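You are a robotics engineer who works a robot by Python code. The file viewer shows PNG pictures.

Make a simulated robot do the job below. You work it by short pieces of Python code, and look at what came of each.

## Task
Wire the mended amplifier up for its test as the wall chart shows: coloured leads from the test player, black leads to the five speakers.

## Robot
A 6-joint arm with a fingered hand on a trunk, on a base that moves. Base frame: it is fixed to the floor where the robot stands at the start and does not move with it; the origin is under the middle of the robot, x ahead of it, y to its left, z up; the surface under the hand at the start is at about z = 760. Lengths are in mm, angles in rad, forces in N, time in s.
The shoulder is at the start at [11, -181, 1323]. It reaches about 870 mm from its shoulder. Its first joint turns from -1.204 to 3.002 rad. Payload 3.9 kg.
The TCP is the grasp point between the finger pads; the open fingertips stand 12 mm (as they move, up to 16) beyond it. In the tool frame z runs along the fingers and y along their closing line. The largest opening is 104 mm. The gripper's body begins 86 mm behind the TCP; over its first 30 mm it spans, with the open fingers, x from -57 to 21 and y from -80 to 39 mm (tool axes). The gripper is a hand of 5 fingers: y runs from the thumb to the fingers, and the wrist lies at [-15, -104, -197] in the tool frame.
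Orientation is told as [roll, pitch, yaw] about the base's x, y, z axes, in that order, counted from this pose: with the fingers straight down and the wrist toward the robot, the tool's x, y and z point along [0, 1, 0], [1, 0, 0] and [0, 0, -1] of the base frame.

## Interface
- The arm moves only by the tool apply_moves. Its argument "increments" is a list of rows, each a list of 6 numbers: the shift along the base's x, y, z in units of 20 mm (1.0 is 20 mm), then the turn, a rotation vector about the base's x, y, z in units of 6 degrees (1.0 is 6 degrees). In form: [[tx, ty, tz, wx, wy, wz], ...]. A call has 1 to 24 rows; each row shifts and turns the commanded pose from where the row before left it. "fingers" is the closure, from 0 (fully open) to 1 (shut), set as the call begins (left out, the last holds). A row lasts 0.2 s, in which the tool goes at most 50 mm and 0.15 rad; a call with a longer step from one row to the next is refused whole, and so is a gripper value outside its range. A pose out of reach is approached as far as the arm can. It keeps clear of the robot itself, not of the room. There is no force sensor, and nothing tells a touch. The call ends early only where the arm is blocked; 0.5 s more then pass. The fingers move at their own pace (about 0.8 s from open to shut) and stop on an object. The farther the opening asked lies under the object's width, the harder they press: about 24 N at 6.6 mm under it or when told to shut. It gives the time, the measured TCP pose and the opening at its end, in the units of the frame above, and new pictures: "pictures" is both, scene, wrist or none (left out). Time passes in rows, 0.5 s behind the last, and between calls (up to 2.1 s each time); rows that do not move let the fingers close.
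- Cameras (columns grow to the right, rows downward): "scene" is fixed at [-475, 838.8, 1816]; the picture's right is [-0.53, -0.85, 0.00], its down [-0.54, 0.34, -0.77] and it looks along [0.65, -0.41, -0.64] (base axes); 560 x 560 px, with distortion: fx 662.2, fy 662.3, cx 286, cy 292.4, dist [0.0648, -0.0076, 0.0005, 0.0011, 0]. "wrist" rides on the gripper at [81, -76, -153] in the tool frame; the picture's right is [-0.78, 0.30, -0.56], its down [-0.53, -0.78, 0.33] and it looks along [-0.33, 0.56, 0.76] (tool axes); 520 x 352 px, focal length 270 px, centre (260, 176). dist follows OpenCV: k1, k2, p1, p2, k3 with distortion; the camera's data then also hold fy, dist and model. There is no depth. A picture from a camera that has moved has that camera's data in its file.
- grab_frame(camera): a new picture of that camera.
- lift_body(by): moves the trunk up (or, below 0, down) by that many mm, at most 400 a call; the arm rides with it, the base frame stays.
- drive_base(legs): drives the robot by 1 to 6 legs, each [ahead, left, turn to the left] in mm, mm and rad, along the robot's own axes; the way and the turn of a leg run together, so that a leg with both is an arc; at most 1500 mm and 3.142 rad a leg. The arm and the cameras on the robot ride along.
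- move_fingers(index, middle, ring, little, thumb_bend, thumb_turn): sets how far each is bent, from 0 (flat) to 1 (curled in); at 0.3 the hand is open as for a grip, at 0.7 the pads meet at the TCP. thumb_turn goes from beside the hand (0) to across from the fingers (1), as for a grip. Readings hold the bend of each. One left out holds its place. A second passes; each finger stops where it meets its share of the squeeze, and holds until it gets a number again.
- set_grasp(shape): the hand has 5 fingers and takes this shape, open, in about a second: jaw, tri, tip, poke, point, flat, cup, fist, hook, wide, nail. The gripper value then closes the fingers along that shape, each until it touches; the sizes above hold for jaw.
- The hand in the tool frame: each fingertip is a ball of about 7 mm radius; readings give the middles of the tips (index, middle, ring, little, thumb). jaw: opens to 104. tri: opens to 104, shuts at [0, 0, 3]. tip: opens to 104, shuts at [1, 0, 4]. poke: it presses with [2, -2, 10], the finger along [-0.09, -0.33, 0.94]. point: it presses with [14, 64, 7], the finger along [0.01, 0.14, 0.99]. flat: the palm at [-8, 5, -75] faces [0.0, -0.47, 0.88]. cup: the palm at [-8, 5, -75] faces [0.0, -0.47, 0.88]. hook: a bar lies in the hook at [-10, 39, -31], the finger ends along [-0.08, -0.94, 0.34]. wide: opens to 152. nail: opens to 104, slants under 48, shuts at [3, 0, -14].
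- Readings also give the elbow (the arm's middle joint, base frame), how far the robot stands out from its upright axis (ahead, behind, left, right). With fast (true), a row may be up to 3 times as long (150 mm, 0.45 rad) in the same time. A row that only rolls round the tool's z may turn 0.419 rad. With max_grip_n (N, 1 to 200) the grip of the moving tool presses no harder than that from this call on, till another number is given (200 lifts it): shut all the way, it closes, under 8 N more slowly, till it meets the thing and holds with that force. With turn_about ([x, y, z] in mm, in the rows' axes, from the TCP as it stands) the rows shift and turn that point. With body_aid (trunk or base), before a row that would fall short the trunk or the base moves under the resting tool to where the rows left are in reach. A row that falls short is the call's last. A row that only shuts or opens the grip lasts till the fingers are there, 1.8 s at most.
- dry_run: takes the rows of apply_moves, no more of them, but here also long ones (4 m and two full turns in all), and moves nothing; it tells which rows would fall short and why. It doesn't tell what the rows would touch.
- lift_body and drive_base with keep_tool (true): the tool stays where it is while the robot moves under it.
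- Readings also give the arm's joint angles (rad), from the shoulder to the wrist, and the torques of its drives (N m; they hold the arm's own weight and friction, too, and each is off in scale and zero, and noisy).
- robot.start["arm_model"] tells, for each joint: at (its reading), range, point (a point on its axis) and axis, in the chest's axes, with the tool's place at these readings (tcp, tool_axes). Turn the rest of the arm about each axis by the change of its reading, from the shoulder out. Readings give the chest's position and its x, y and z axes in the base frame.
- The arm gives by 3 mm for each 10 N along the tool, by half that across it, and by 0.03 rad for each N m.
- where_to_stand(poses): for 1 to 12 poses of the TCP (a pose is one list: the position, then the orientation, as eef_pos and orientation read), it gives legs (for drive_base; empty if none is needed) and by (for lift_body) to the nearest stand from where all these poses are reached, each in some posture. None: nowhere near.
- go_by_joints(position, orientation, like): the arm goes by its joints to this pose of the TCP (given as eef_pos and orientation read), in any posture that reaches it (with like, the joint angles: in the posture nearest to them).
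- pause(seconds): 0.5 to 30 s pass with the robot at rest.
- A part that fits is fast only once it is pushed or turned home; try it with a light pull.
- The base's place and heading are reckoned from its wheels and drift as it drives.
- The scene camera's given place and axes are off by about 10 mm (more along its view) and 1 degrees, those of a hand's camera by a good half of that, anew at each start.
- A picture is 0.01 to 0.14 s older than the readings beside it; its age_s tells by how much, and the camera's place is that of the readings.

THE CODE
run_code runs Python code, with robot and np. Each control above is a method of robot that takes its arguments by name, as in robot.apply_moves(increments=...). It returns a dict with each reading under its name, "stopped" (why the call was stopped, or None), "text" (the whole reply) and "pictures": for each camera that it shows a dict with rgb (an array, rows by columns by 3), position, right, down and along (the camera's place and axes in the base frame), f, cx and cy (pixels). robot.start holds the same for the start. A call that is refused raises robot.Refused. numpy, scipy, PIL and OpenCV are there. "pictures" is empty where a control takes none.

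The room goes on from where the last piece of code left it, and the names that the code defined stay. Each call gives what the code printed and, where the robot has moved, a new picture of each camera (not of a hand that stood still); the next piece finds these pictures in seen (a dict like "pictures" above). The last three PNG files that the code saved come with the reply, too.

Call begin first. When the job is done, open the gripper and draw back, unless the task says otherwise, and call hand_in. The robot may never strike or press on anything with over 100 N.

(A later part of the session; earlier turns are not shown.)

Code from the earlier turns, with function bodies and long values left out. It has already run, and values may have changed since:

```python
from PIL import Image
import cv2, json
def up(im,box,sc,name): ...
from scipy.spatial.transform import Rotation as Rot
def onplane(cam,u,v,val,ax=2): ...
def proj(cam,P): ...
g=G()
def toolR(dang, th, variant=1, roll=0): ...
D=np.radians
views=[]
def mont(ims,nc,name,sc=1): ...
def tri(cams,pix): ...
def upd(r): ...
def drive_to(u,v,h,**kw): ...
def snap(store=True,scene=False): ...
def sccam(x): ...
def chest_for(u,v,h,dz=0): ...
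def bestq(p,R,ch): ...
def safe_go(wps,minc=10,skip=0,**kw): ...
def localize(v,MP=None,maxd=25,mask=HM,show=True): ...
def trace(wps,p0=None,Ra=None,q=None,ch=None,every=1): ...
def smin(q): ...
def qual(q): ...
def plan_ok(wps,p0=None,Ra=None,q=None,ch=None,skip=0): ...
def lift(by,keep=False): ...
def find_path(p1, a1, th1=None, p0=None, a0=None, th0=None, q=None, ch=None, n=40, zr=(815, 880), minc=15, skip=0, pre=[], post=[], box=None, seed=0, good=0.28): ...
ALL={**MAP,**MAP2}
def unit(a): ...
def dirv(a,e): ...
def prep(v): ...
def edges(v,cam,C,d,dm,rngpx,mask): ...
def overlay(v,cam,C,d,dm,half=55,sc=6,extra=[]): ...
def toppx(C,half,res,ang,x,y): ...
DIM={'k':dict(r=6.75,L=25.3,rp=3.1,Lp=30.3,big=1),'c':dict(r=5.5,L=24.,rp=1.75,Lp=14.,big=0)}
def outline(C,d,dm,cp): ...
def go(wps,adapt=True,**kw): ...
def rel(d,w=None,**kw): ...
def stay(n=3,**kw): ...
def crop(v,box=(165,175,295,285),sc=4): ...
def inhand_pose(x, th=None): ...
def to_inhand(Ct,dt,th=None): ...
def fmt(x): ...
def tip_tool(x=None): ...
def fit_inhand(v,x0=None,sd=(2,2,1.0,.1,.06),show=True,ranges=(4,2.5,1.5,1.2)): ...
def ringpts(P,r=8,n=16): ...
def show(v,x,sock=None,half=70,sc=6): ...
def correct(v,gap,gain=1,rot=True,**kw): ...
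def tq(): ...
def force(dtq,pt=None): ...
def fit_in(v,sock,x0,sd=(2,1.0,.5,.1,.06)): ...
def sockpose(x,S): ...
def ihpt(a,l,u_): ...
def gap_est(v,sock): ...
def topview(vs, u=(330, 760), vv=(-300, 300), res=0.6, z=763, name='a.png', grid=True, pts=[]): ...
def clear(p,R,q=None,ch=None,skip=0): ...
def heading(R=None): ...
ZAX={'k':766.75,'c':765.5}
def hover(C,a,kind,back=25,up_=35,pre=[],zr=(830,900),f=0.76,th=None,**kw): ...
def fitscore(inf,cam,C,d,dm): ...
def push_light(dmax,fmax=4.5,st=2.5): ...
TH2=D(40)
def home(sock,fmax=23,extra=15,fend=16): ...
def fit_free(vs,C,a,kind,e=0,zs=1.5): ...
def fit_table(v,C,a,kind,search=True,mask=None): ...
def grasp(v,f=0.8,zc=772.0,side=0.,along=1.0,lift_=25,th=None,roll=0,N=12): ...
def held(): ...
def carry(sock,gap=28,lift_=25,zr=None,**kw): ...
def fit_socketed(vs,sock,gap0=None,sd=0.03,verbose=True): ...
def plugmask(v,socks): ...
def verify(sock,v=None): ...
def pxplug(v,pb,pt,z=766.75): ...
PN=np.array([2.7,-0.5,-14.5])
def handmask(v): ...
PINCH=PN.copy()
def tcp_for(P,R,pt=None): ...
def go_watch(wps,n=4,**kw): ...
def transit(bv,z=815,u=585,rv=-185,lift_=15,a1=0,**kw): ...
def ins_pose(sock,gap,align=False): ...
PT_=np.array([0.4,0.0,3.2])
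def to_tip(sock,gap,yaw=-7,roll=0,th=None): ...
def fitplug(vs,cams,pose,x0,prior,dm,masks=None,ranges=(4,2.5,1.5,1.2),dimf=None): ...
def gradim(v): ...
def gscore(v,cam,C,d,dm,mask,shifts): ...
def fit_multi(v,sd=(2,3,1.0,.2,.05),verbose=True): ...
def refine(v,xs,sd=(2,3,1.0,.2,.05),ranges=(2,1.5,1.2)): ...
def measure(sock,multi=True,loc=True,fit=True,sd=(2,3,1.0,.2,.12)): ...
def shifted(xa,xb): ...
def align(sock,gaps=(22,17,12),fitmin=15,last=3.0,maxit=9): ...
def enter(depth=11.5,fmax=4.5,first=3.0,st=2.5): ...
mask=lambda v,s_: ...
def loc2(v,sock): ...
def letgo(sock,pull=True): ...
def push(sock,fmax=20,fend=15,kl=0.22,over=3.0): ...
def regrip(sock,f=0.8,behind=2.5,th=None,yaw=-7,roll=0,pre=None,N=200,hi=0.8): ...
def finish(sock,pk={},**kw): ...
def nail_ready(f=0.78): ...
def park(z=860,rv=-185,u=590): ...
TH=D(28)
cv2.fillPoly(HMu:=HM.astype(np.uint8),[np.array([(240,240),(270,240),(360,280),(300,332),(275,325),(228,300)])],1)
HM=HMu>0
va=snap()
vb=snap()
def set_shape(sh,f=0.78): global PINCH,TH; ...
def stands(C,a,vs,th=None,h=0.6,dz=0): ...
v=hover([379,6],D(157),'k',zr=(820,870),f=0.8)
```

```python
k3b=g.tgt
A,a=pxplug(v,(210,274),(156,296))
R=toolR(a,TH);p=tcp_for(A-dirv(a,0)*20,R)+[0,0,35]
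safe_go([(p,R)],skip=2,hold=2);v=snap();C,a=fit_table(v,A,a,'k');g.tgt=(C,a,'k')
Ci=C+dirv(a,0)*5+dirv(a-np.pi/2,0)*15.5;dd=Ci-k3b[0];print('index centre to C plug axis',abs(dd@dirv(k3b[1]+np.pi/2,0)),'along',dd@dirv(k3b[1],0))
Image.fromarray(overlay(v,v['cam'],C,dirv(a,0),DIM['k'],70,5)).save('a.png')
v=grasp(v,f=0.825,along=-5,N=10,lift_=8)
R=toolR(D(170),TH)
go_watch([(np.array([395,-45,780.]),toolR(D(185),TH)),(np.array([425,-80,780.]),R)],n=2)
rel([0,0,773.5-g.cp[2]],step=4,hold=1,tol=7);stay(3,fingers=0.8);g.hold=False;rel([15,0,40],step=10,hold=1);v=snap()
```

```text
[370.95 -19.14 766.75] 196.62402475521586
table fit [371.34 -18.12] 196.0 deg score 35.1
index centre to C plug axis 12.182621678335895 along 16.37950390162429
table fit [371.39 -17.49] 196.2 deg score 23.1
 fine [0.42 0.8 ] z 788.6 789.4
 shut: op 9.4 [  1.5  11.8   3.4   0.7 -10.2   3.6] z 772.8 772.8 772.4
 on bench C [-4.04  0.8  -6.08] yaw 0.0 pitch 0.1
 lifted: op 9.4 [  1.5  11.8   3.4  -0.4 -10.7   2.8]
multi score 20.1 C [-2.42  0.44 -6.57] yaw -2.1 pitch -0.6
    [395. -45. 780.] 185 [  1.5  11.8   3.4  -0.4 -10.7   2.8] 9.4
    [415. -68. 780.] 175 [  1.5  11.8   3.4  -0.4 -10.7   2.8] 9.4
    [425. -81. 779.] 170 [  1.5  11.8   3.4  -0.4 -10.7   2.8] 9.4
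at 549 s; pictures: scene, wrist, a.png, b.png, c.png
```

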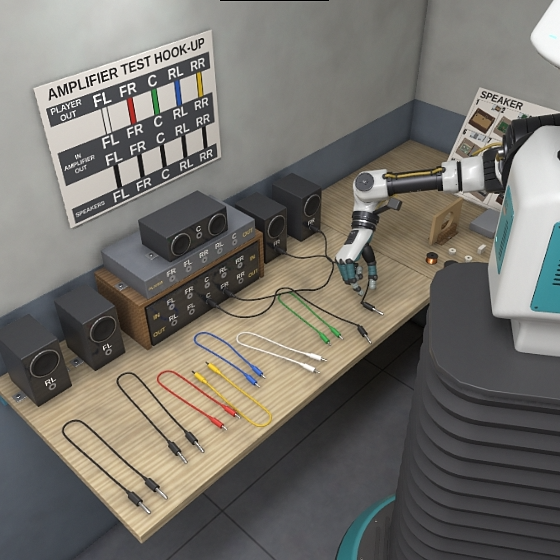

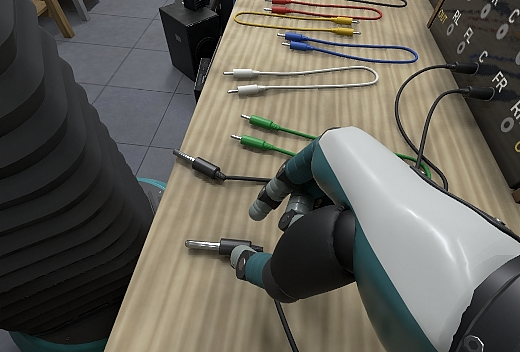

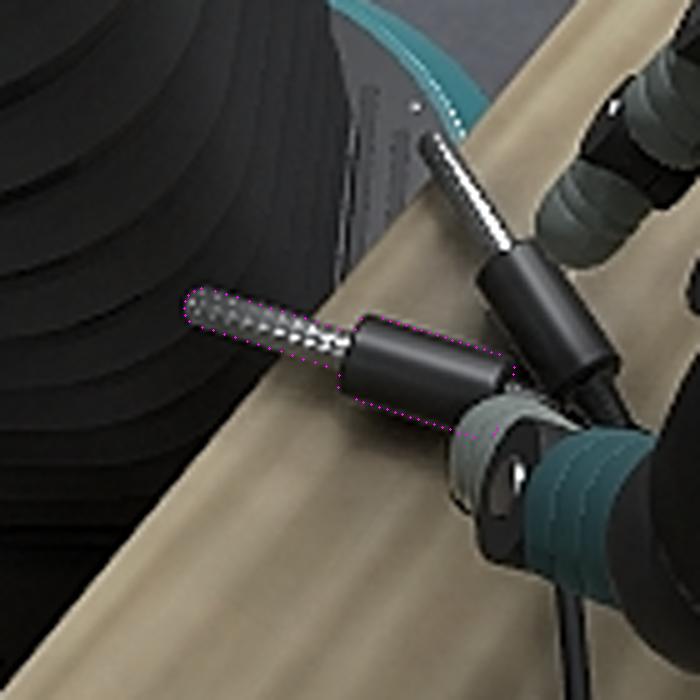

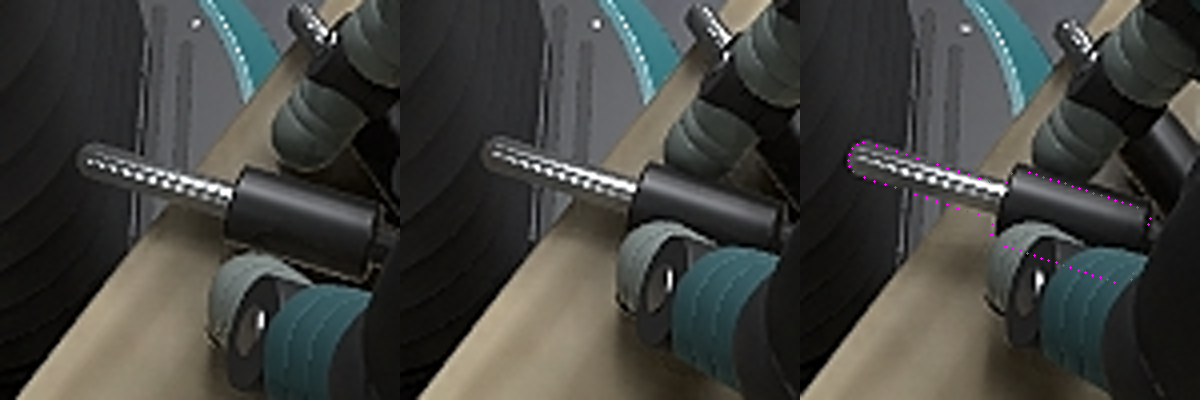

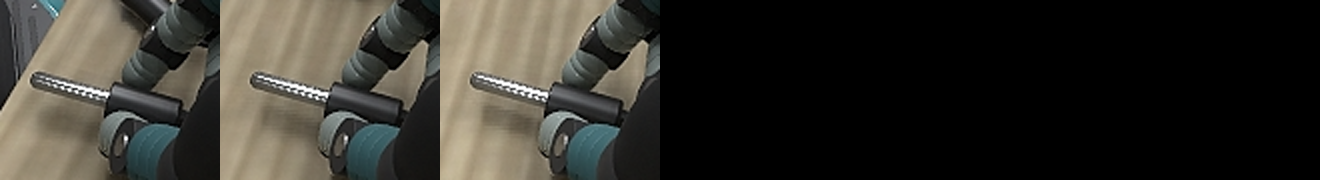

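```python
A5,a5=pxplug(v,(235,248),(188,244));A,a=pxplug(v,(206,168),(175,152))
v=hover(A,a,'k',zr=(815,850),f=0.8)
v=grasp(v,f=0.8,N=10,lift_=8)
go_watch([(np.array([440,-2,780.]),toolR(D(165),TH))],n=2)
rel([0,0,773.5-g.cp[2]],step=4,hold=1,tol=7);stay(3,fingers=0.8);g.hold=False;rel([10,0,50],step=10,hold=1)
def hover(C,a,kind,back=25,up_=35,pre=[],zr=(815,880),f=0.78,z=None,**kw):
    R=toolR(a,TH);C=np.r_[C[:2],z or ZAX[kind]];p=tcp_for(C-dirv(a,0)*back,R)+[0,0,up_]
    wps=find_path(p+[0,0,25],a,pre=pre,post=[(p,R)],zr=zr,skip=2,**kw);go(wps,hold=2,fingers=f)
    v=snap();C,a=fit_table(v,C,a,kind);g.tgt=(C,a,kind)
    Image.fromarray(overlay(v,v['cam'],C,dirv(a,0),DIM[kind],70,5)).save('a.png');return v
def ngrasp(v,f=0.79,along=0.5,side=0,N=8,N2=13,lift_=20,hmin=6.5,hstop=None):
    C,a,kind=g.tgt;g.dm=DIM[kind];R=toolR(a,TH);w=Rot.from_matrix(R@v['R'].T).as_rotvec()*0.5+Rot.from_matrix(R@g.cR.T).as_rotvec()*0.5
    T_=lambda C:C-dirv(a,0)*along+dirv(a+np.pi/2,0)*side-R@PN
    d=T_(C)-v['p'];zt=(v['p'][2]+g.cp[2])/2;hz=(R@PN)[2]
    rel([d[0],d[1],760+22-hz-zt],w,step=12,hold=1,fingers=f);va=snap();C2,a2=fit_table(va,C,a,kind,search=False)
    d=T_(C2)-va['p']
    if np.linalg.norm(d[:2])>3.5: raise RuntimeError('fit disagrees')
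    rel([d[0]*.8,d[1]*.8,-9],step=5);T=tq();zs=[va['p'][2]-va['cp'][2],v['p'][2]-v['cp'][2]];log=[]
    for i in range(8):
        rel([0,0,-1.2],tol=7);w_=snap();f_=force(tq()-T,PN);hc=g.cp[2]+hz-760+np.mean(zs);log.append('%.1f/%.1f/%.1fN'%(hc,w_['p'][2]+hz-760,f_[2]))
        if (f_[2]>2.5 and hc<9.5) or f_[2]>5 or hc<hmin or (hstop and hc<hstop+0.6): break
        if hc>9: zs.append(w_['p'][2]-g.cp[2])
    print(' down',' '.join(log));v1=w_
    stay(8,fingers=1,max_grip_n=N);v2=snap();print(' shut',g.tips[[0,4]].ravel())
    zz=(v1['p'][2]+v2['p'][2])/2;p=v2['p'].copy();x0=to_inhand(v2['R'].T@(C2-p),v2['R'].T@dirv(a2,g.e));x0[2]+=p[2]-zz;x0[1]=1.;x0[3]=0
    g.ih0=x0.copy();print(' on bench',fmt(x0),'pinch',to_inhand((g.tips[0]+g.tips[4])/2,np.ones(3)*.5)[:3])
    rel([0,0,lift_],step=7,hold=1)
    if N2: stay(2,fingers=1,max_grip_n=N2)
    v3=snap();g.hold=True;print(' lifted',g.tips[[0,4]].ravel());g.ih=fit_multi(v3,(2,3,1,.2,.12))
    mont([crop(w,(190,175,290,275)) for w in (v1,v2)]+[show(v3,g.ih,None,50,4)],3,'b.png');held();return v3
set_shape('nail')
v=hover(A5,a5,'k')
```

```text
[424.65 -76.65 766.75] 182.12257324683745
[382.02   2.23 766.75] 156.33079921462792
path q 0.59 (48.1, 6, 5) [array([423., -44., 822.]), array([407.,  -8., 830.]), array([407.,  -8., 805.])]
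table fit [382.7    3.28] 156.6 deg score 40.3
table fit [382.12   2.76] 156.2 deg score 34.0
 fine [0.37 0.26] z 789.6 789.0
 shut: op 7.3 [  1.3  10.1   3.3   1.3 -11.3   2.9] z 772.8 772.6 772.0
 on bench C [ 4.37  0.8  -5.97] yaw 0.0 pitch -0.0
 lifted: op 7.0 [  0.4  10.8   4.    0.7 -13.6   3. ]
multi score 29.9 C [ 3.6   1.55 -5.84] yaw 2.7 pitch -2.6
    [423.  -1. 780.] 162 [  0.4  10.8   4.    0.7 -13.6   3. ] 6.7
    [441.  -2. 780.] 165 [  0.4  10.8   4.    2.  -13.1   3.1] 6.8
path q 0.49 (34.6, 6, 5) [array([448., -39., 818.]), array([445., -75., 813.]), array([445., -75., 788.])]
table fit [423.92 -74.85] 182.2 deg score 35.4
at 568 s; pictures: scene, wrist, b.png, c.png, a.png
```

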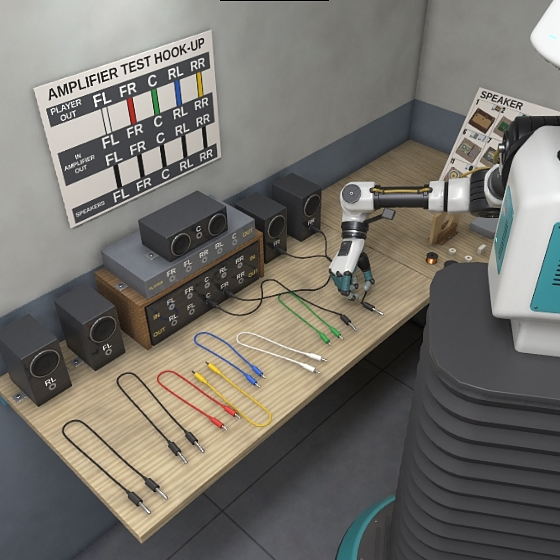

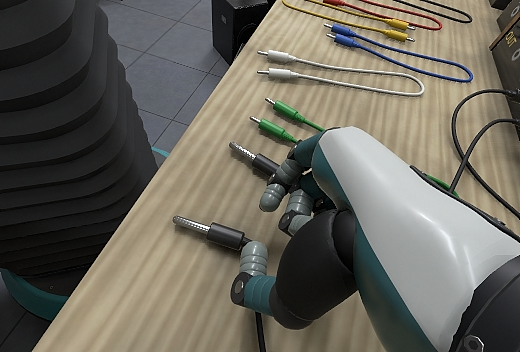

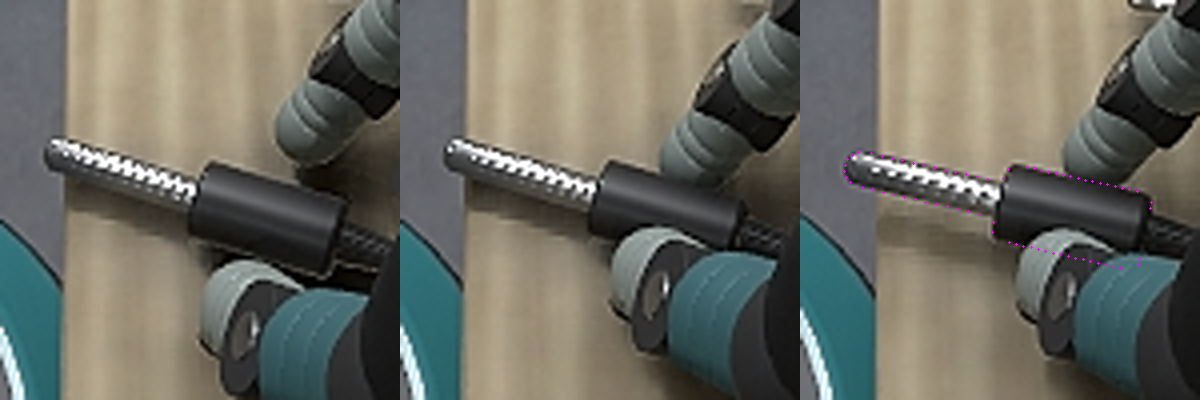

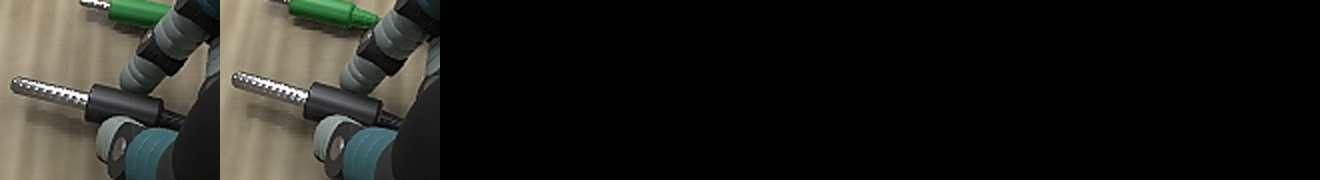

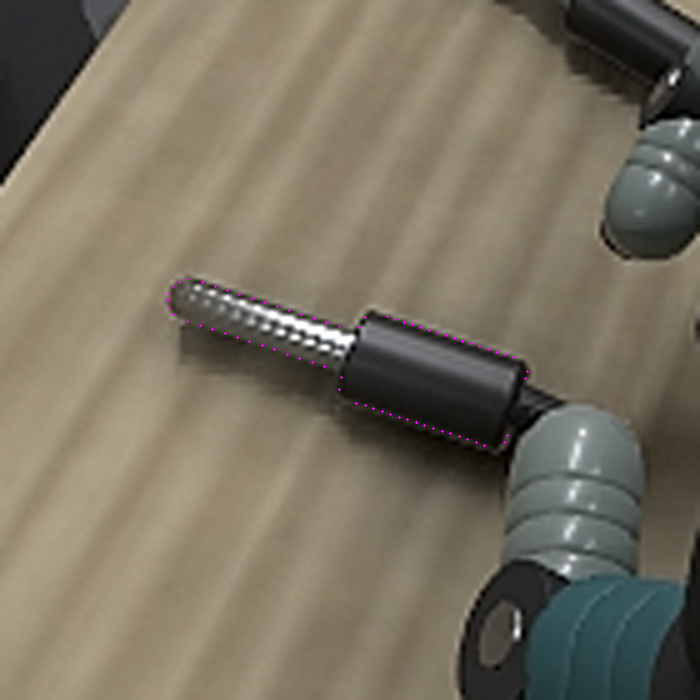

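```python
v=ngrasp(v)
transit(92+190)
stay(2);held();v=snap();localize(v,{n:P for n,P in ALL.items() if n not in g.done},mask=HM|plugmask(v,g.done))
```

```text
table fit [424.85 -75.23] 182.2 deg score 27.3
 down 11.6/11.7/-0.3N 10.4/10.1/0.3N 9.1/9.1/0.8N 7.9/9.0/0.9N 6.7/8.9/4.4N
 shut [  3.9  11.4 -13.9   2.6 -12.9 -16. ]
 on bench C [-4.11  1.   12.53] yaw 0.0 pitch -0.0 pinch [-4.15  0.75 14.73]
 lifted [  3.8  10.7 -14.    2.9 -12.8 -15.1]
multi score 24.8 C [-2.87  1.66 12.66] yaw 7.9 pitch -2.0
path q 0.34 (34.8, 6, 5) [array([422., -76., 788.]), array([483.,  14., 798.]), array([ 531., -115.,  803.]), array([ 585., -117.,  815.])]
    [438. -51. 791.] 166 [  3.8  10.7 -14.    2.9 -12.8 -15.1] 9.0
    [461. -19. 796.] 144 [  3.8  10.7 -14.    2.9 -12.8 -15.1] 9.0
    [483.  13. 798.] 121 [  3.8  10.7 -14.    2.9 -12.8 -15.1] 9.0
    [500. -33. 800.] 99 [  3.3  10.6 -12.5   2.9 -12.8 -14.9] 8.2
    [519. -79. 802.] 77 [  3.3  10.6 -12.5   2.9 -12.8 -14.9] 8.2
    [ 535. -115.  804.] 55 [  3.3  10.6 -12.5   2.9 -12.8 -14.9] 8.2
    [ 555. -116.  807.] 33 [  3.3  10.  -13.8   2.9 -12.8 -14.9] 8.7
    [ 576. -117.  812.] 11 [  3.3  10.  -13.8   2.9 -12.8 -14.9] 8.7
    [ 585. -118.  814.] 0 [  3.3  10.  -13.8   2.9 -12.8 -14.9] 8.7
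base [ 14.59 281.79   0.59] tcp [586.67  99.1  815.03]
loc 3 rings shift [-1.02  4.05] 0.28 deg res 0.07 view dev [-0.    0.    0.01] vs cmd [ 0.   -1.38 -0.07] [ 0.08 -0.07 -0.06]
at 589 s; pictures: scene, wrist, b.png, c.png
```

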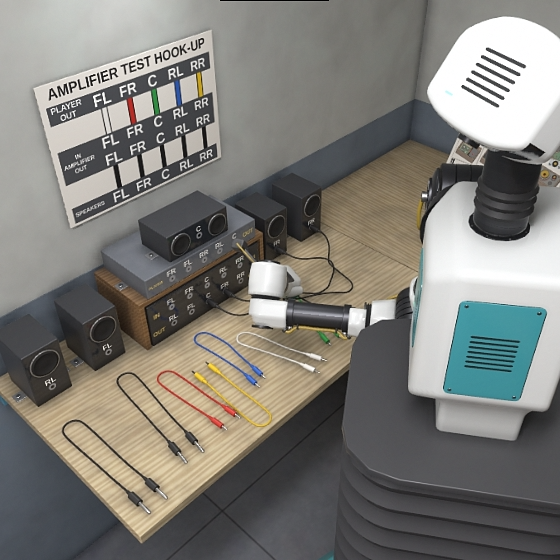

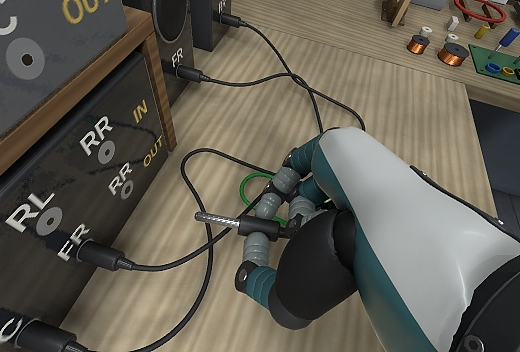

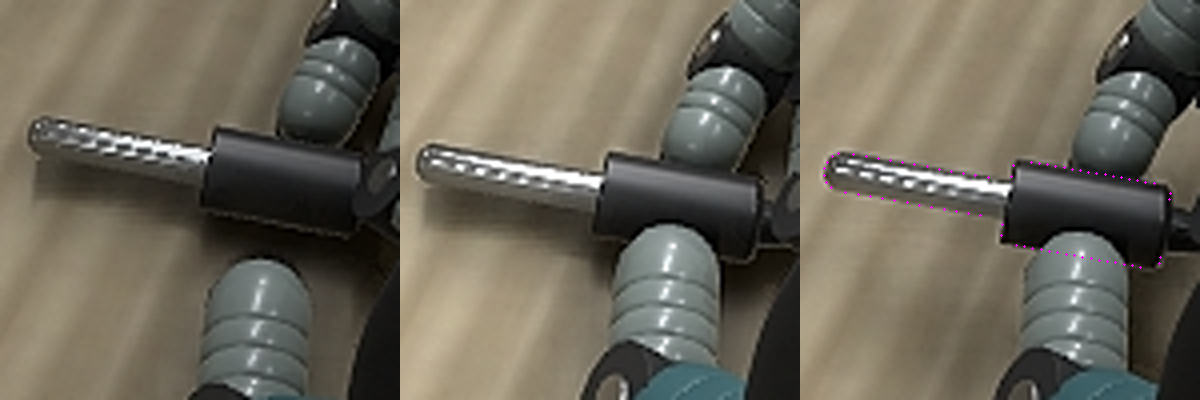

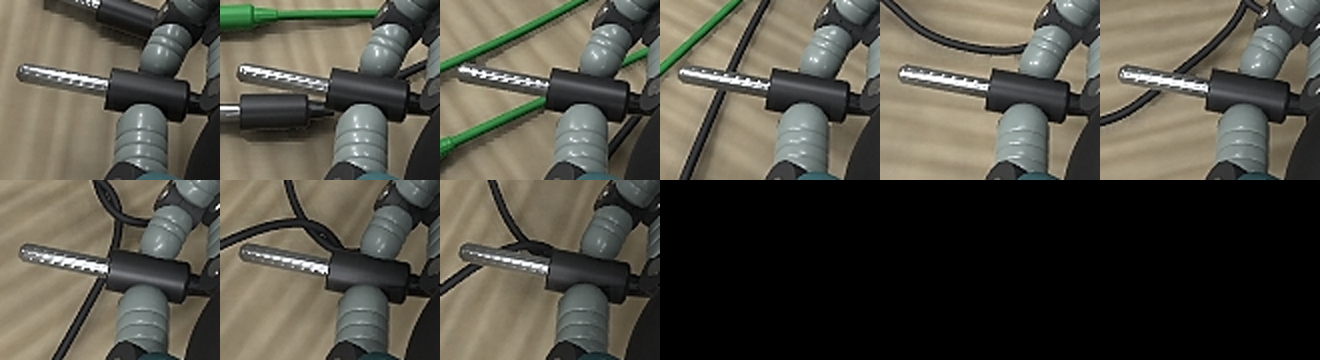

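```python
def deeper(dmax=16,fmax=7,kl=0.25):
    f=force(tq()-g.T0);lat=np.zeros(2);log=[]
    for i in range(10):
        real=g.dep+min(0,f[0])/2.0
        if real>=dmax-0.5 or -f[0]>fmax: break
        dl=np.clip(f[1:]*kl,-0.5,0.5);dl=np.clip(lat+dl,-1.5,1.5)-lat;lat+=dl;st=min(2,dmax-real)
        rel([st,*dl],tol=9,rtol=4);g.dep+=st;f=force(tq()-g.T0);log.append('%.1f/%.1fN'%(g.dep,-f[0]))
    back=max(0,-f[0]-0.7)/2.2
    if back>0.3: rel([-back,0,0],tol=9);g.dep-=back
    print(' deeper',' '.join(log),'lat',lat,'depth ~%.1f'%g.dep)
def carry(sock,gap=26):
    p,R=ins_pose(sock,gap,True);safe_go([(p+[-10,0,8],R),(p,R)],skip=2,minc=3,step=15,hold=2)
g.roll=D(12);g.ih=fit_multi(v,(2,3,1,.2,.12))
carry('OUT_RR');v=align('OUT_RR');f=enter(depth=8)
if np.linalg.norm(f)>4.5: raise RuntimeError('blocked early')
deeper()
```

```text
multi score 24.1 C [-3.48  2.1  12.74] yaw 5.8 pitch -2.9
C [-3.21  1.82 12.4 ] yaw 7.2 pitch -3.2 tipz 10.0 sc 27 | rings 2 0.04 tip-sock [-25.58  -0.44  -2.23] dir 1.3 0.1
C [-3.21  1.83 12.36] yaw 7.1 pitch -3.2 tipz 10.0 sc 29 | rings 3 0.07 tip-sock [-17.13   0.24   0.19] dir 1.2 0.0
C [-3.2   1.85 12.36] yaw 7.1 pitch -3.1 tipz 10.0 sc 29 | rings 3 0.04 tip-sock [-12.02   0.35   0.54] dir 1.2 0.1
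 last check: shift 0.1 px score 26
 depth 3.0 F [-1.47  0.56  1.15] p-cmd [-1.31 -0.23  1.42]
 depth 5.5 F [ 0.8  -0.29 -0.64] p-cmd [-0.01 -0.13 -0.07]
 depth 8.0 F [-0.74  0.75  0.21] p-cmd [-0.75 -0.63 -0.14]
 deeper 10.0/-0.0N 12.0/2.7N 14.0/4.4N 16.0/3.7N 17.8/2.7N lat [0.56 0.34] depth ~16.9
at 598 s; pictures: scene, wrist, a.png, b.png
```

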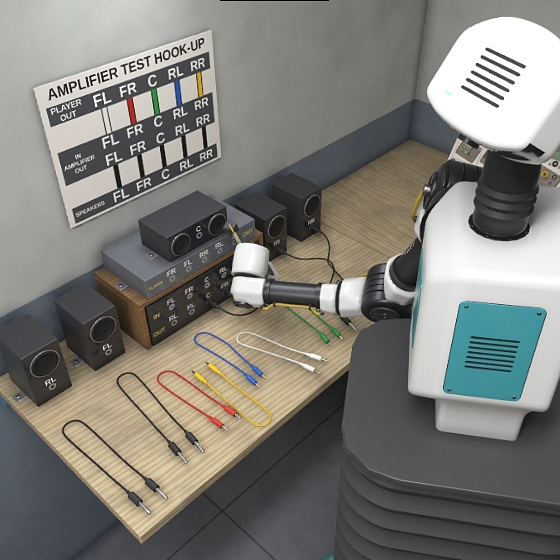

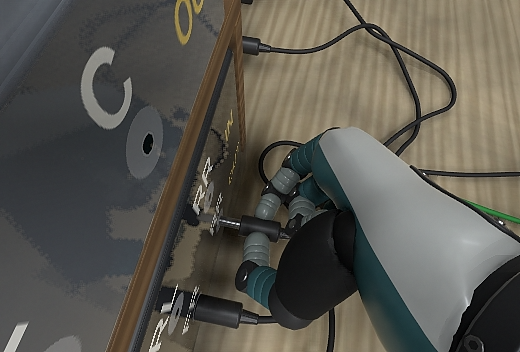

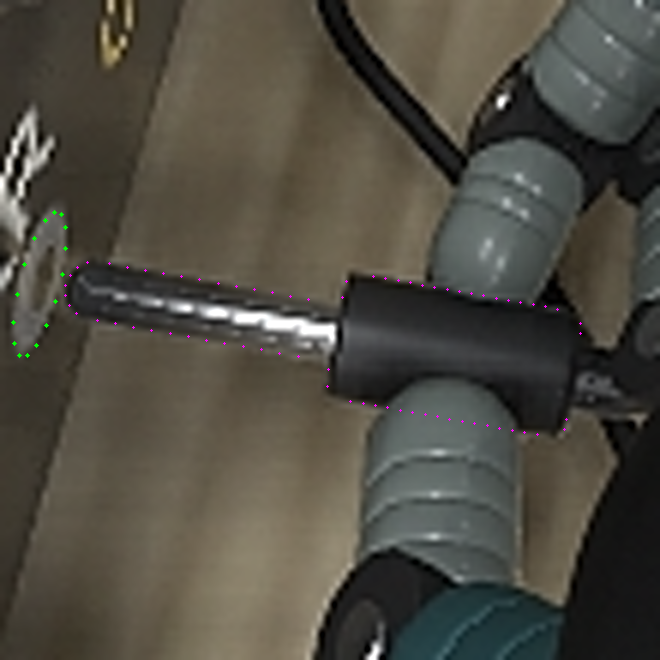

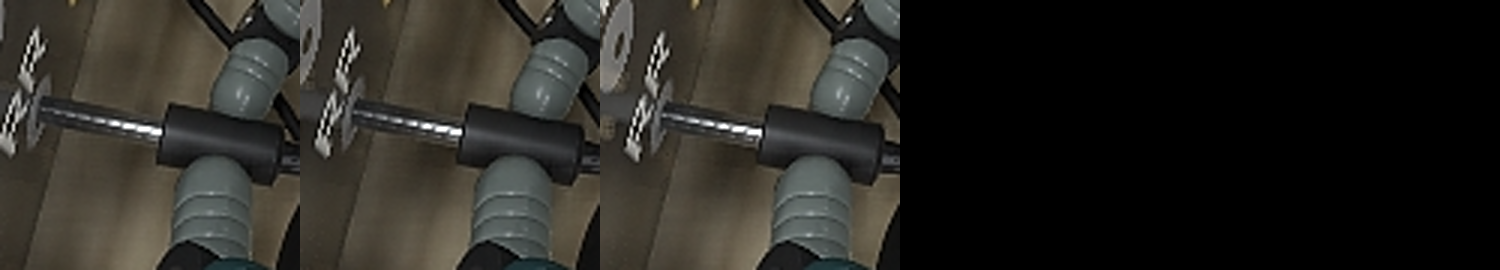

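```python
def to_tip(sock,gap,yaw=-7,roll=0,th=None):
    th=TH2 if th is None else th
    stay(3,fingers=0.78);g.hold=False
    rel([-22,0,22],step=8);rel([-28,0,30],step=15)
    set_shape('tip',0.8);stay(1,max_grip_n=200)
    R=toolR(D(yaw),th,1,roll);p=ALL[sock]-[gap+g.dm['L']/2+3+14,0,-14]-R@PT_
    safe_go([(p+[-15,0,15],R),(p,R)],skip=2,minc=3,step=12,hold=2)
TH2=D(42)
to_tip('OUT_RR',14.5);x=finish('OUT_RR',N=20)
```

```text
gap 14.2 yaw 0.1 pitch 1.5 [ 0.    0.2  -0.09] score 70 next best 53 at 15.7
 before closing, error [-0.28 -0.3  -0.29]
 regrip sep 21.8 [ 1.3 12.2  2.5  0.4 -9.6  2. ] [ 0.76  0.   -0.01]
  push adv:moved/F 4:0.7/4N 6:1.4/7N 10:2.5/12N 12:3.8/13N 14:5.5/15N 16:9.3/9N 18:11.4/10N 20:13.2/10N 22:13.9/11N 24:14.3/16N 26:15.0/19N 27:18.3/15N lat [2.   1.91] F [-15.45   0.71   1.44] [ 1.3 12.2  2.5 -5.4 -9.4  2.6]
  pull [ 5.66 -2.51 -1.6 ]
 rings 4 res 0.05 dev [-0.61  0.71  0.17]
gap 0.2 yaw -0.0 pitch -0.1 [0.   0.33 0.05] score 25 next best 18 at 6.1
 GAP OUT_RR 0.11 [-0.56  0.15] [ 0.    0.1  -0.03]
DONE OUT_RR
at 628 s; pictures: scene, wrist, c.png
```

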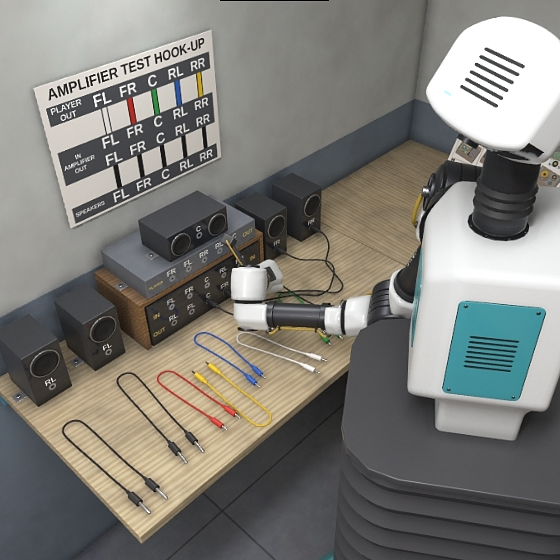

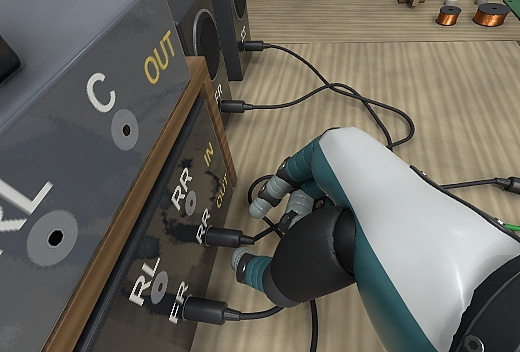

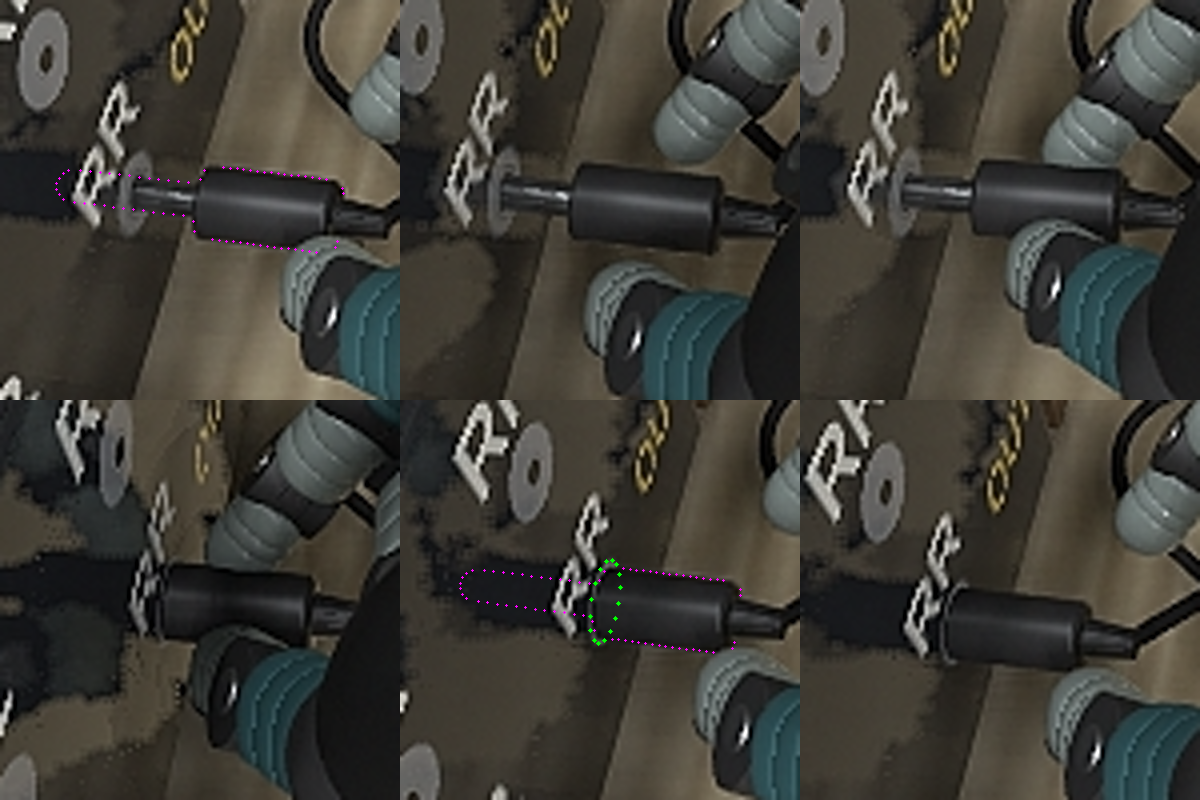

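```python
park();set_shape('nail');drive_to(15,560,0.6)
go(find_path([450,470,860],D(165),zr=(830,880),skip=2),hold=2);v=snap()
localize(v,{n:P for n,P in ALL.items() if n not in g.done},mask=HM|plugmask(v,g.done))
topview([v],u=(-500,500),vv=(500,1500),res=1.2,z=0,grid=False,name=None)
im=topview([v],u=(-500,500),vv=(500,1500),res=1.2,z=0,grid=False,name=None)
for bv in (560,650,780): cv2.circle(im,(int((1500-bv)/1.2),int((500-15)/1.2)),int(301/1.2),(255,255,0),1)
Image.fromarray(im).save('a.png');up(v['rgb'],(0,0,300,260),4,'b.png')
```

```text
base [ 14.95 564.48   0.59] tcp [588.86 377.58 860.83]
path q 0.35 (84.6, 2, 0) [array([543., 474., 865.]), array([505., 503., 880.]), array([450., 470., 860.])]
no rings
at 641 s; pictures: scene, wrist, a.png, b.png
```

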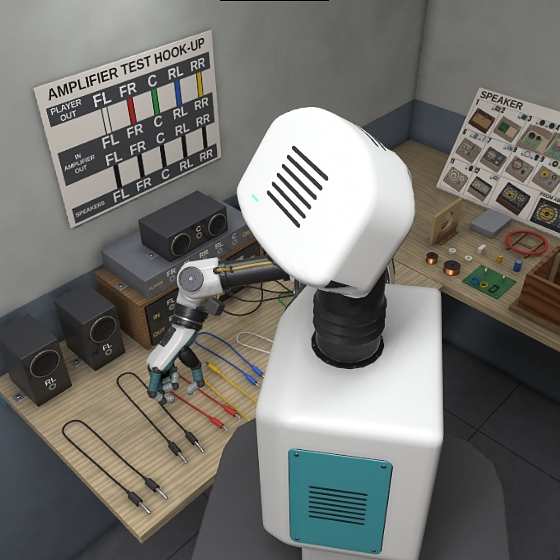

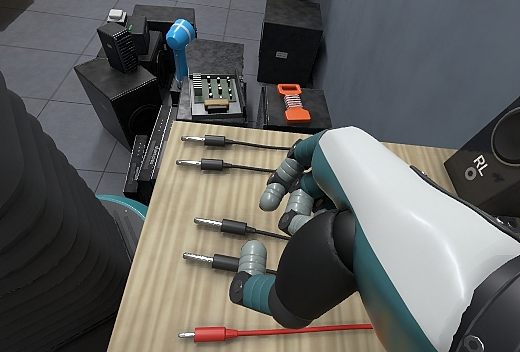

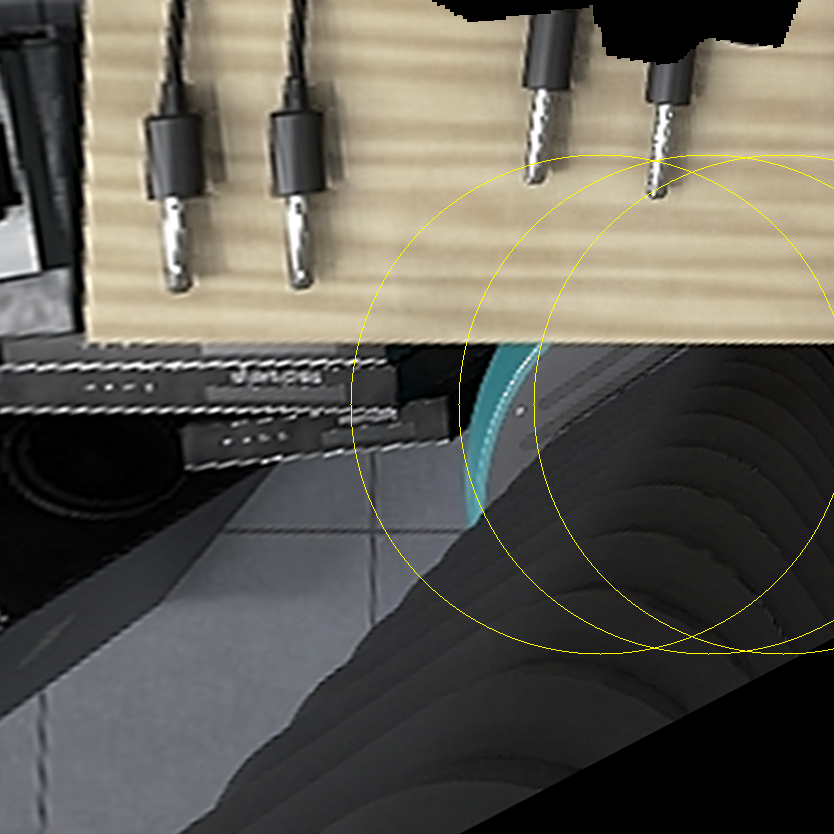

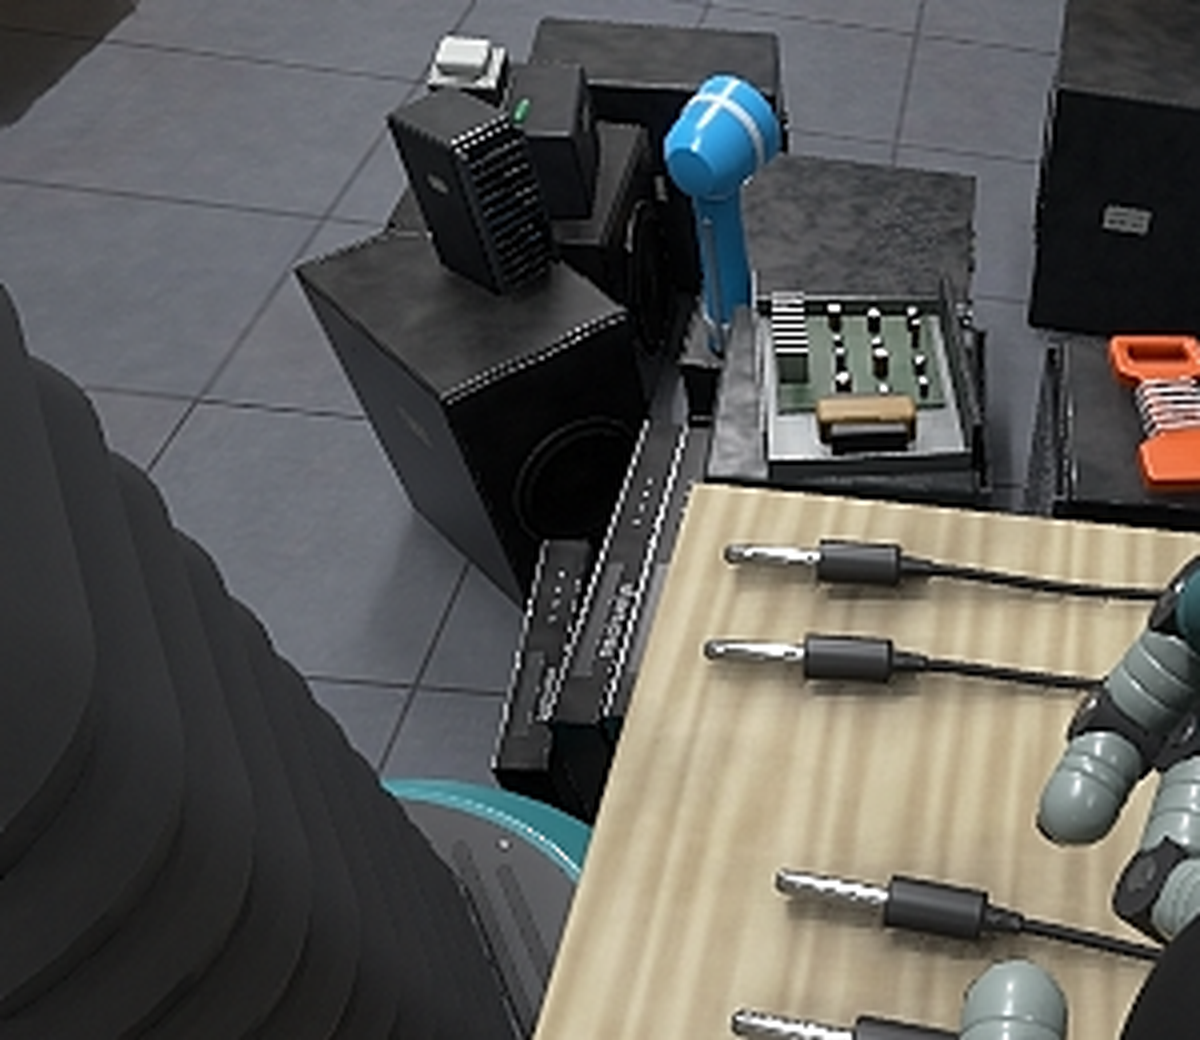

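```python
print('now',onplane(v['cam'],124.3,193,0),onplane(v['cam'],137,194,0))
c=[w for w in views if 'pw' in w and abs(w['cp'][0]-404)<3 and abs(w['cp'][1]+4)<3 and abs(w['cp'][2]-805)<3]
w=c[0];print('earlier',onplane(w['cam'],160,141,0),onplane(w['cam'],185,134,0),onplane(w['cam'],172,139,0));up(w['rgb'],(100,30,220,170),7,'a.png')
def stands2(name,C,a,cands,th=None):
    R=toolR(a,TH if th is None else th,1,0);out=[]
    for bv,h,dz in cands:
        ch=chest_for(15,bv,h,dz);q=bestq(tcp_for(C,R),R,ch);q2=bestq(tcp_for(C,R)-dirv(a,0)*45+[0,0,45],R,ch)
        out.append('%5s/%5s'%('-' if q is None else '%.2f'%qual(q),'-' if q2 is None else '%.2f'%qual(q2)))
    print('%8s'%name,' | '.join(out))
cands=[(560,h,dz) for dz in (0,30) for h in (0.6,0.8,1.0,1.2)];print(cands)
stands2('k2a',[436,509,767],np.pi,cands);stands2('k2b',[430,471,767],np.pi,cands);stands2('k1a',[402,625,767],np.pi,cands);stands2('k1b',[403,587,767],np.pi,cands)
for n in ('S_FL','S_RL','OUT_RL'):
    stands2(n,ALL[n]-[30,0,0],0,cands);stands2(n+' 42',ALL[n]-[15,0,0],D(-7),cands,D(42))
```

```text
now [-20.62 955.22   0.  ] [ 30.66 955.26   0.  ]
earlier [ 59.53 852.45  -0.  ] [175.53 890.29   0.  ] [115.1  861.32   0.  ]
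[(560, 0.6, 0), (560, 0.8, 0), (560, 1.0, 0), (560, 1.2, 0), (560, 0.6, 30), (560, 0.8, 30), (560, 1.0, 30), (560, 1.2, 30)]
     k2a  0.48/ 0.39 |  0.73/ 0.64 |  0.50/ 0.36 |  0.02/-0.55 |  0.49/ 0.41 |  0.74/ 0.68 |  0.61/ 0.52 |  0.31/-0.01
     k2b  0.52/ 0.43 |  0.67/ 0.57 |  0.39/ 0.21 | -0.11/-0.67 |  0.52/ 0.43 |  0.70/ 0.63 |  0.51/ 0.46 |  0.20/-0.13
     k1a  0.28/ 0.34 |  0.54/ 0.61 |  0.74/ 0.65 |  0.40/ 0.22 |  0.26/ 0.32 |  0.49/ 0.59 |  0.73/ 0.75 |  0.52/ 0.40
     k1b  0.38/ 0.37 |  0.65/ 0.69 |  0.64/ 0.51 |  0.30/-0.23 |  0.35/ 0.40 |  0.58/ 0.67 |  0.72/ 0.66 |  0.41/ 0.33
    S_FL  0.23/ 0.22 |  0.43/ 0.34 |  0.32/ 0.23 | -0.01/ 0.08 |  0.22/ 0.21 |  0.40/ 0.42 |  0.31/ 0.25 |  0.05/-0.10
 S_FL 42  0.17/ 0.18 |  0.17/ 0.27 |  0.06/ 0.06 | -0.10/ 0.04 |  0.00/ 0.17 |  0.09/ 0.21 |  0.02/ 0.04 | -0.12/-0.02
    S_RL     -/-0.01 |  0.21/ 0.18 |  0.37/ 0.22 |  0.22/ 0.12 |     -/-0.01 |  0.20/ 0.17 |  0.31/ 0.31 |  0.20/ 0.16
 S_RL 42     -/-0.03 | -0.03/ 0.14 |  0.04/ 0.15 | -0.03/-0.01 |     -/-0.02 |     -/ 0.11 | -0.06/ 0.09 | -0.07/-0.04
  OUT_RL  0.51/ 0.49 |  0.38/ 0.20 | -0.02/    - |  0.01/    - |  0.48/ 0.53 |  0.39/ 0.26 |  0.08/-0.02 | -0.01/    -
OUT_RL 42  0.29/ 0.35 |  0.11/ 0.06 | -0.10/ 0.15 |  0.25/    - |  0.21/ 0.30 |  0.08/ 0.06 | -0.13/ 0.02 |  0.15/ 0.09
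at 641 s; pictures: a.png
```

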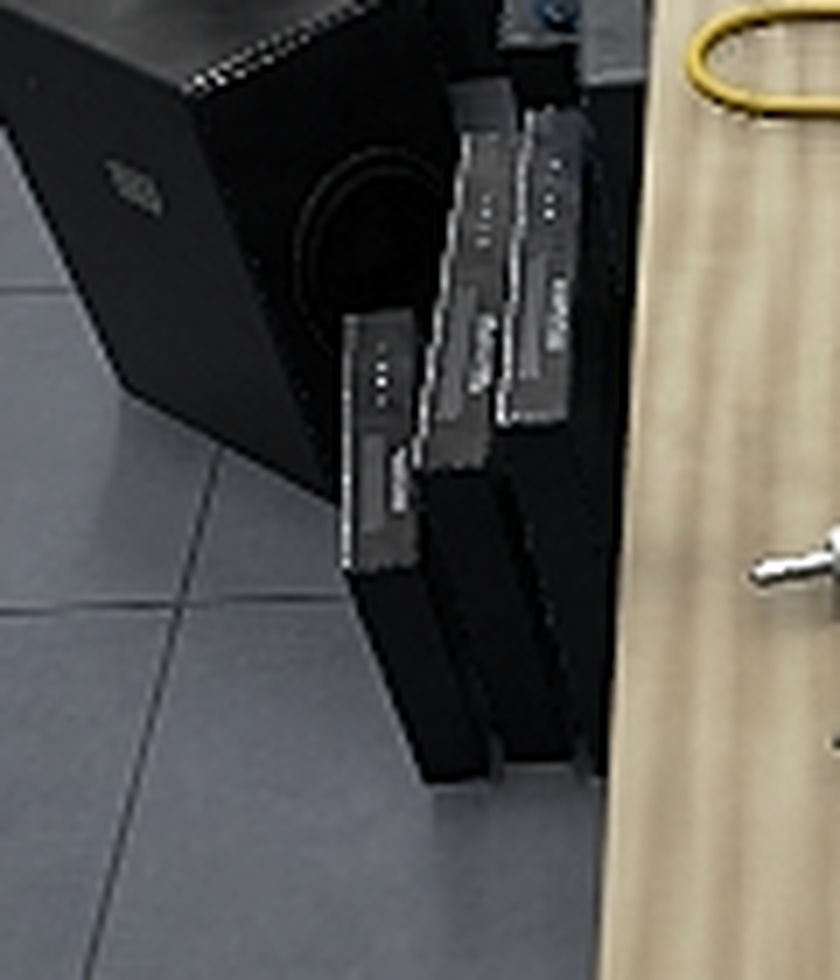

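```python
pa=[(100+344/7-.5,30+568/7-.5),(100+415/7-.5,30+568/7-.5),(100+344/7-.5,30+316/7-.5),(100+425/7-.5,30+468/7-.5),(100+185/7-.5,30+90/7-.5)]
pb=[(494/4-.5,768/4-.5),(549/4-.5,770/4-.5),(543/4-.5,541/4-.5),(555/4-.5,722/4-.5),(443/4-.5,400/4-.5)]
for a_,b_ in zip(pa,pb):
    X=tri([w['cam'],v['cam']],[a_,b_]);print(X,proj(w['cam'],X)[0]-a_,proj(v['cam'],X)[0]-b_)
VMAX=530
_drive=drive_to
def drive_to(u,v,h,**kw):
    assert v<=VMAX+1 and v>=0 and u<=20
    _drive(u,v,h,**kw)
drive_to(15,525,0.6);vv=snap();up(vv['rgb'],(40,60,220,240),5,'a.png')
def stands2(name,C,a,cands,th=None,roll=0):
    R=toolR(a,TH if th is None else th,1,roll);out=[]
    for bv,h,dz in cands:
        ch=chest_for(15,bv,h,dz);q=bestq(tcp_for(C,R),R,ch);q2=bestq(tcp_for(C,R)-dirv(a,0)*45+[0,0,45],R,ch)
        out.append('%5s/%5s'%('-' if q is None else '%.2f'%qual(q),'-' if q2 is None else '%.2f'%qual(q2)))
    print('%12s'%name,' | '.join(out))
cands=[(525,h,dz) for dz in (0,-60) for h in (0.7,0.85,1.0,1.15)];print(cands)
stands2('k2a',[436,509,767],np.pi,cands);stands2('k1a',[402,625,767],np.pi,cands)
for n in ('S_FL','S_RL'):
  for ro in (0,20):
    stands2(n+' r%d'%ro,ALL[n]-[25,0,0],D(-5),cands,None,D(ro));stands2(n+' 33 r%d'%ro,ALL[n]-[-5,0,-14],D(-7),cands,D(33),D(ro))
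```

```text
[ 54.42 863.65 179.09] [-0.46 -0.14] [0.56 0.17]
[ 94.54 871.78 169.19] [-0.15 -0.04] [0.18 0.05]
[  24.19 1123.51  179.03] [-0.39 -0.15] [0.46 0.19]
[116.06 878.72 239.  ] [-0.5  -0.15] [0.61 0.2 ]
[ -36.32 1155.73  321.45] [-0.35 -0.18] [0.42 0.22]
base [ 17.43 526.82   0.6 ] tcp [451.92 429.66 858.93]
[(525, 0.7, 0), (525, 0.85, 0), (525, 1.0, 0), (525, 1.15, 0), (525, 0.7, -60), (525, 0.85, -60), (525, 1.0, -60), (525, 1.15, -60)]
         k2a  0.57/ 0.49 |  0.76/ 0.67 |  0.63/ 0.46 |  0.35/-0.02 |  0.59/ 0.51 |  0.58/ 0.48 |  0.25/    - |     -/    -
         k1a  0.30/ 0.38 |  0.49/ 0.60 |  0.69/ 0.77 |  0.64/ 0.49 |  0.35/ 0.34 |  0.59/ 0.61 |  0.57/ 0.54 |  0.34/ 0.03
     S_FL r0  0.25/ 0.23 |  0.40/ 0.27 |  0.32/ 0.19 |  0.14/ 0.00 |  0.28/ 0.23 |  0.33/ 0.11 |  0.25/ 0.02 |  0.08/-0.07
  S_FL 33 r0  0.27/ 0.24 |  0.33/ 0.33 |  0.27/ 0.24 |  0.12/ 0.00 |  0.29/ 0.27 |  0.40/ 0.17 |  0.31/ 0.07 |  0.08/-0.13
    S_FL r20  0.35/ 0.35 |  0.34/ 0.29 |  0.14/-0.03 | -0.12/ 0.09 |  0.39/ 0.25 |  0.35/ 0.21 |  0.06/-0.06 |     -/    -
 S_FL 33 r20  0.35/ 0.35 |  0.28/ 0.24 |  0.10/-0.04 | -0.11/ 0.24 |  0.39/ 0.30 |  0.31/ 0.24 |  0.05/-0.11 |  0.15/    -
     S_RL r0     -/ 0.02 |  0.10/ 0.16 |  0.27/ 0.22 |  0.23/ 0.12 |  0.07/ 0.02 |  0.22/ 0.17 |  0.29/ 0.06 |  0.19/-0.04
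  S_RL 33 r0     -/ 0.04 |     -/ 0.18 |  0.15/ 0.28 |  0.17/ 0.18 |     -/ 0.04 |  0.23/ 0.19 |  0.31/ 0.13 |  0.26/ 0.02
    S_RL r20  0.13/ 0.08 |  0.28/ 0.24 |  0.23/ 0.22 |  0.08/-0.01 |  0.14/ 0.08 |  0.30/ 0.21 |  0.27/ 0.13 |  0.05/-0.06
 S_RL 33 r20  0.14/ 0.09 |  0.21/ 0.25 |  0.16/ 0.17 |  0.04/-0.03 |  0.15/ 0.10 |  0.30/ 0.27 |  0.22/ 0.17 |  0.04/-0.05
at 642 s; pictures: scene, wrist, a.png
```

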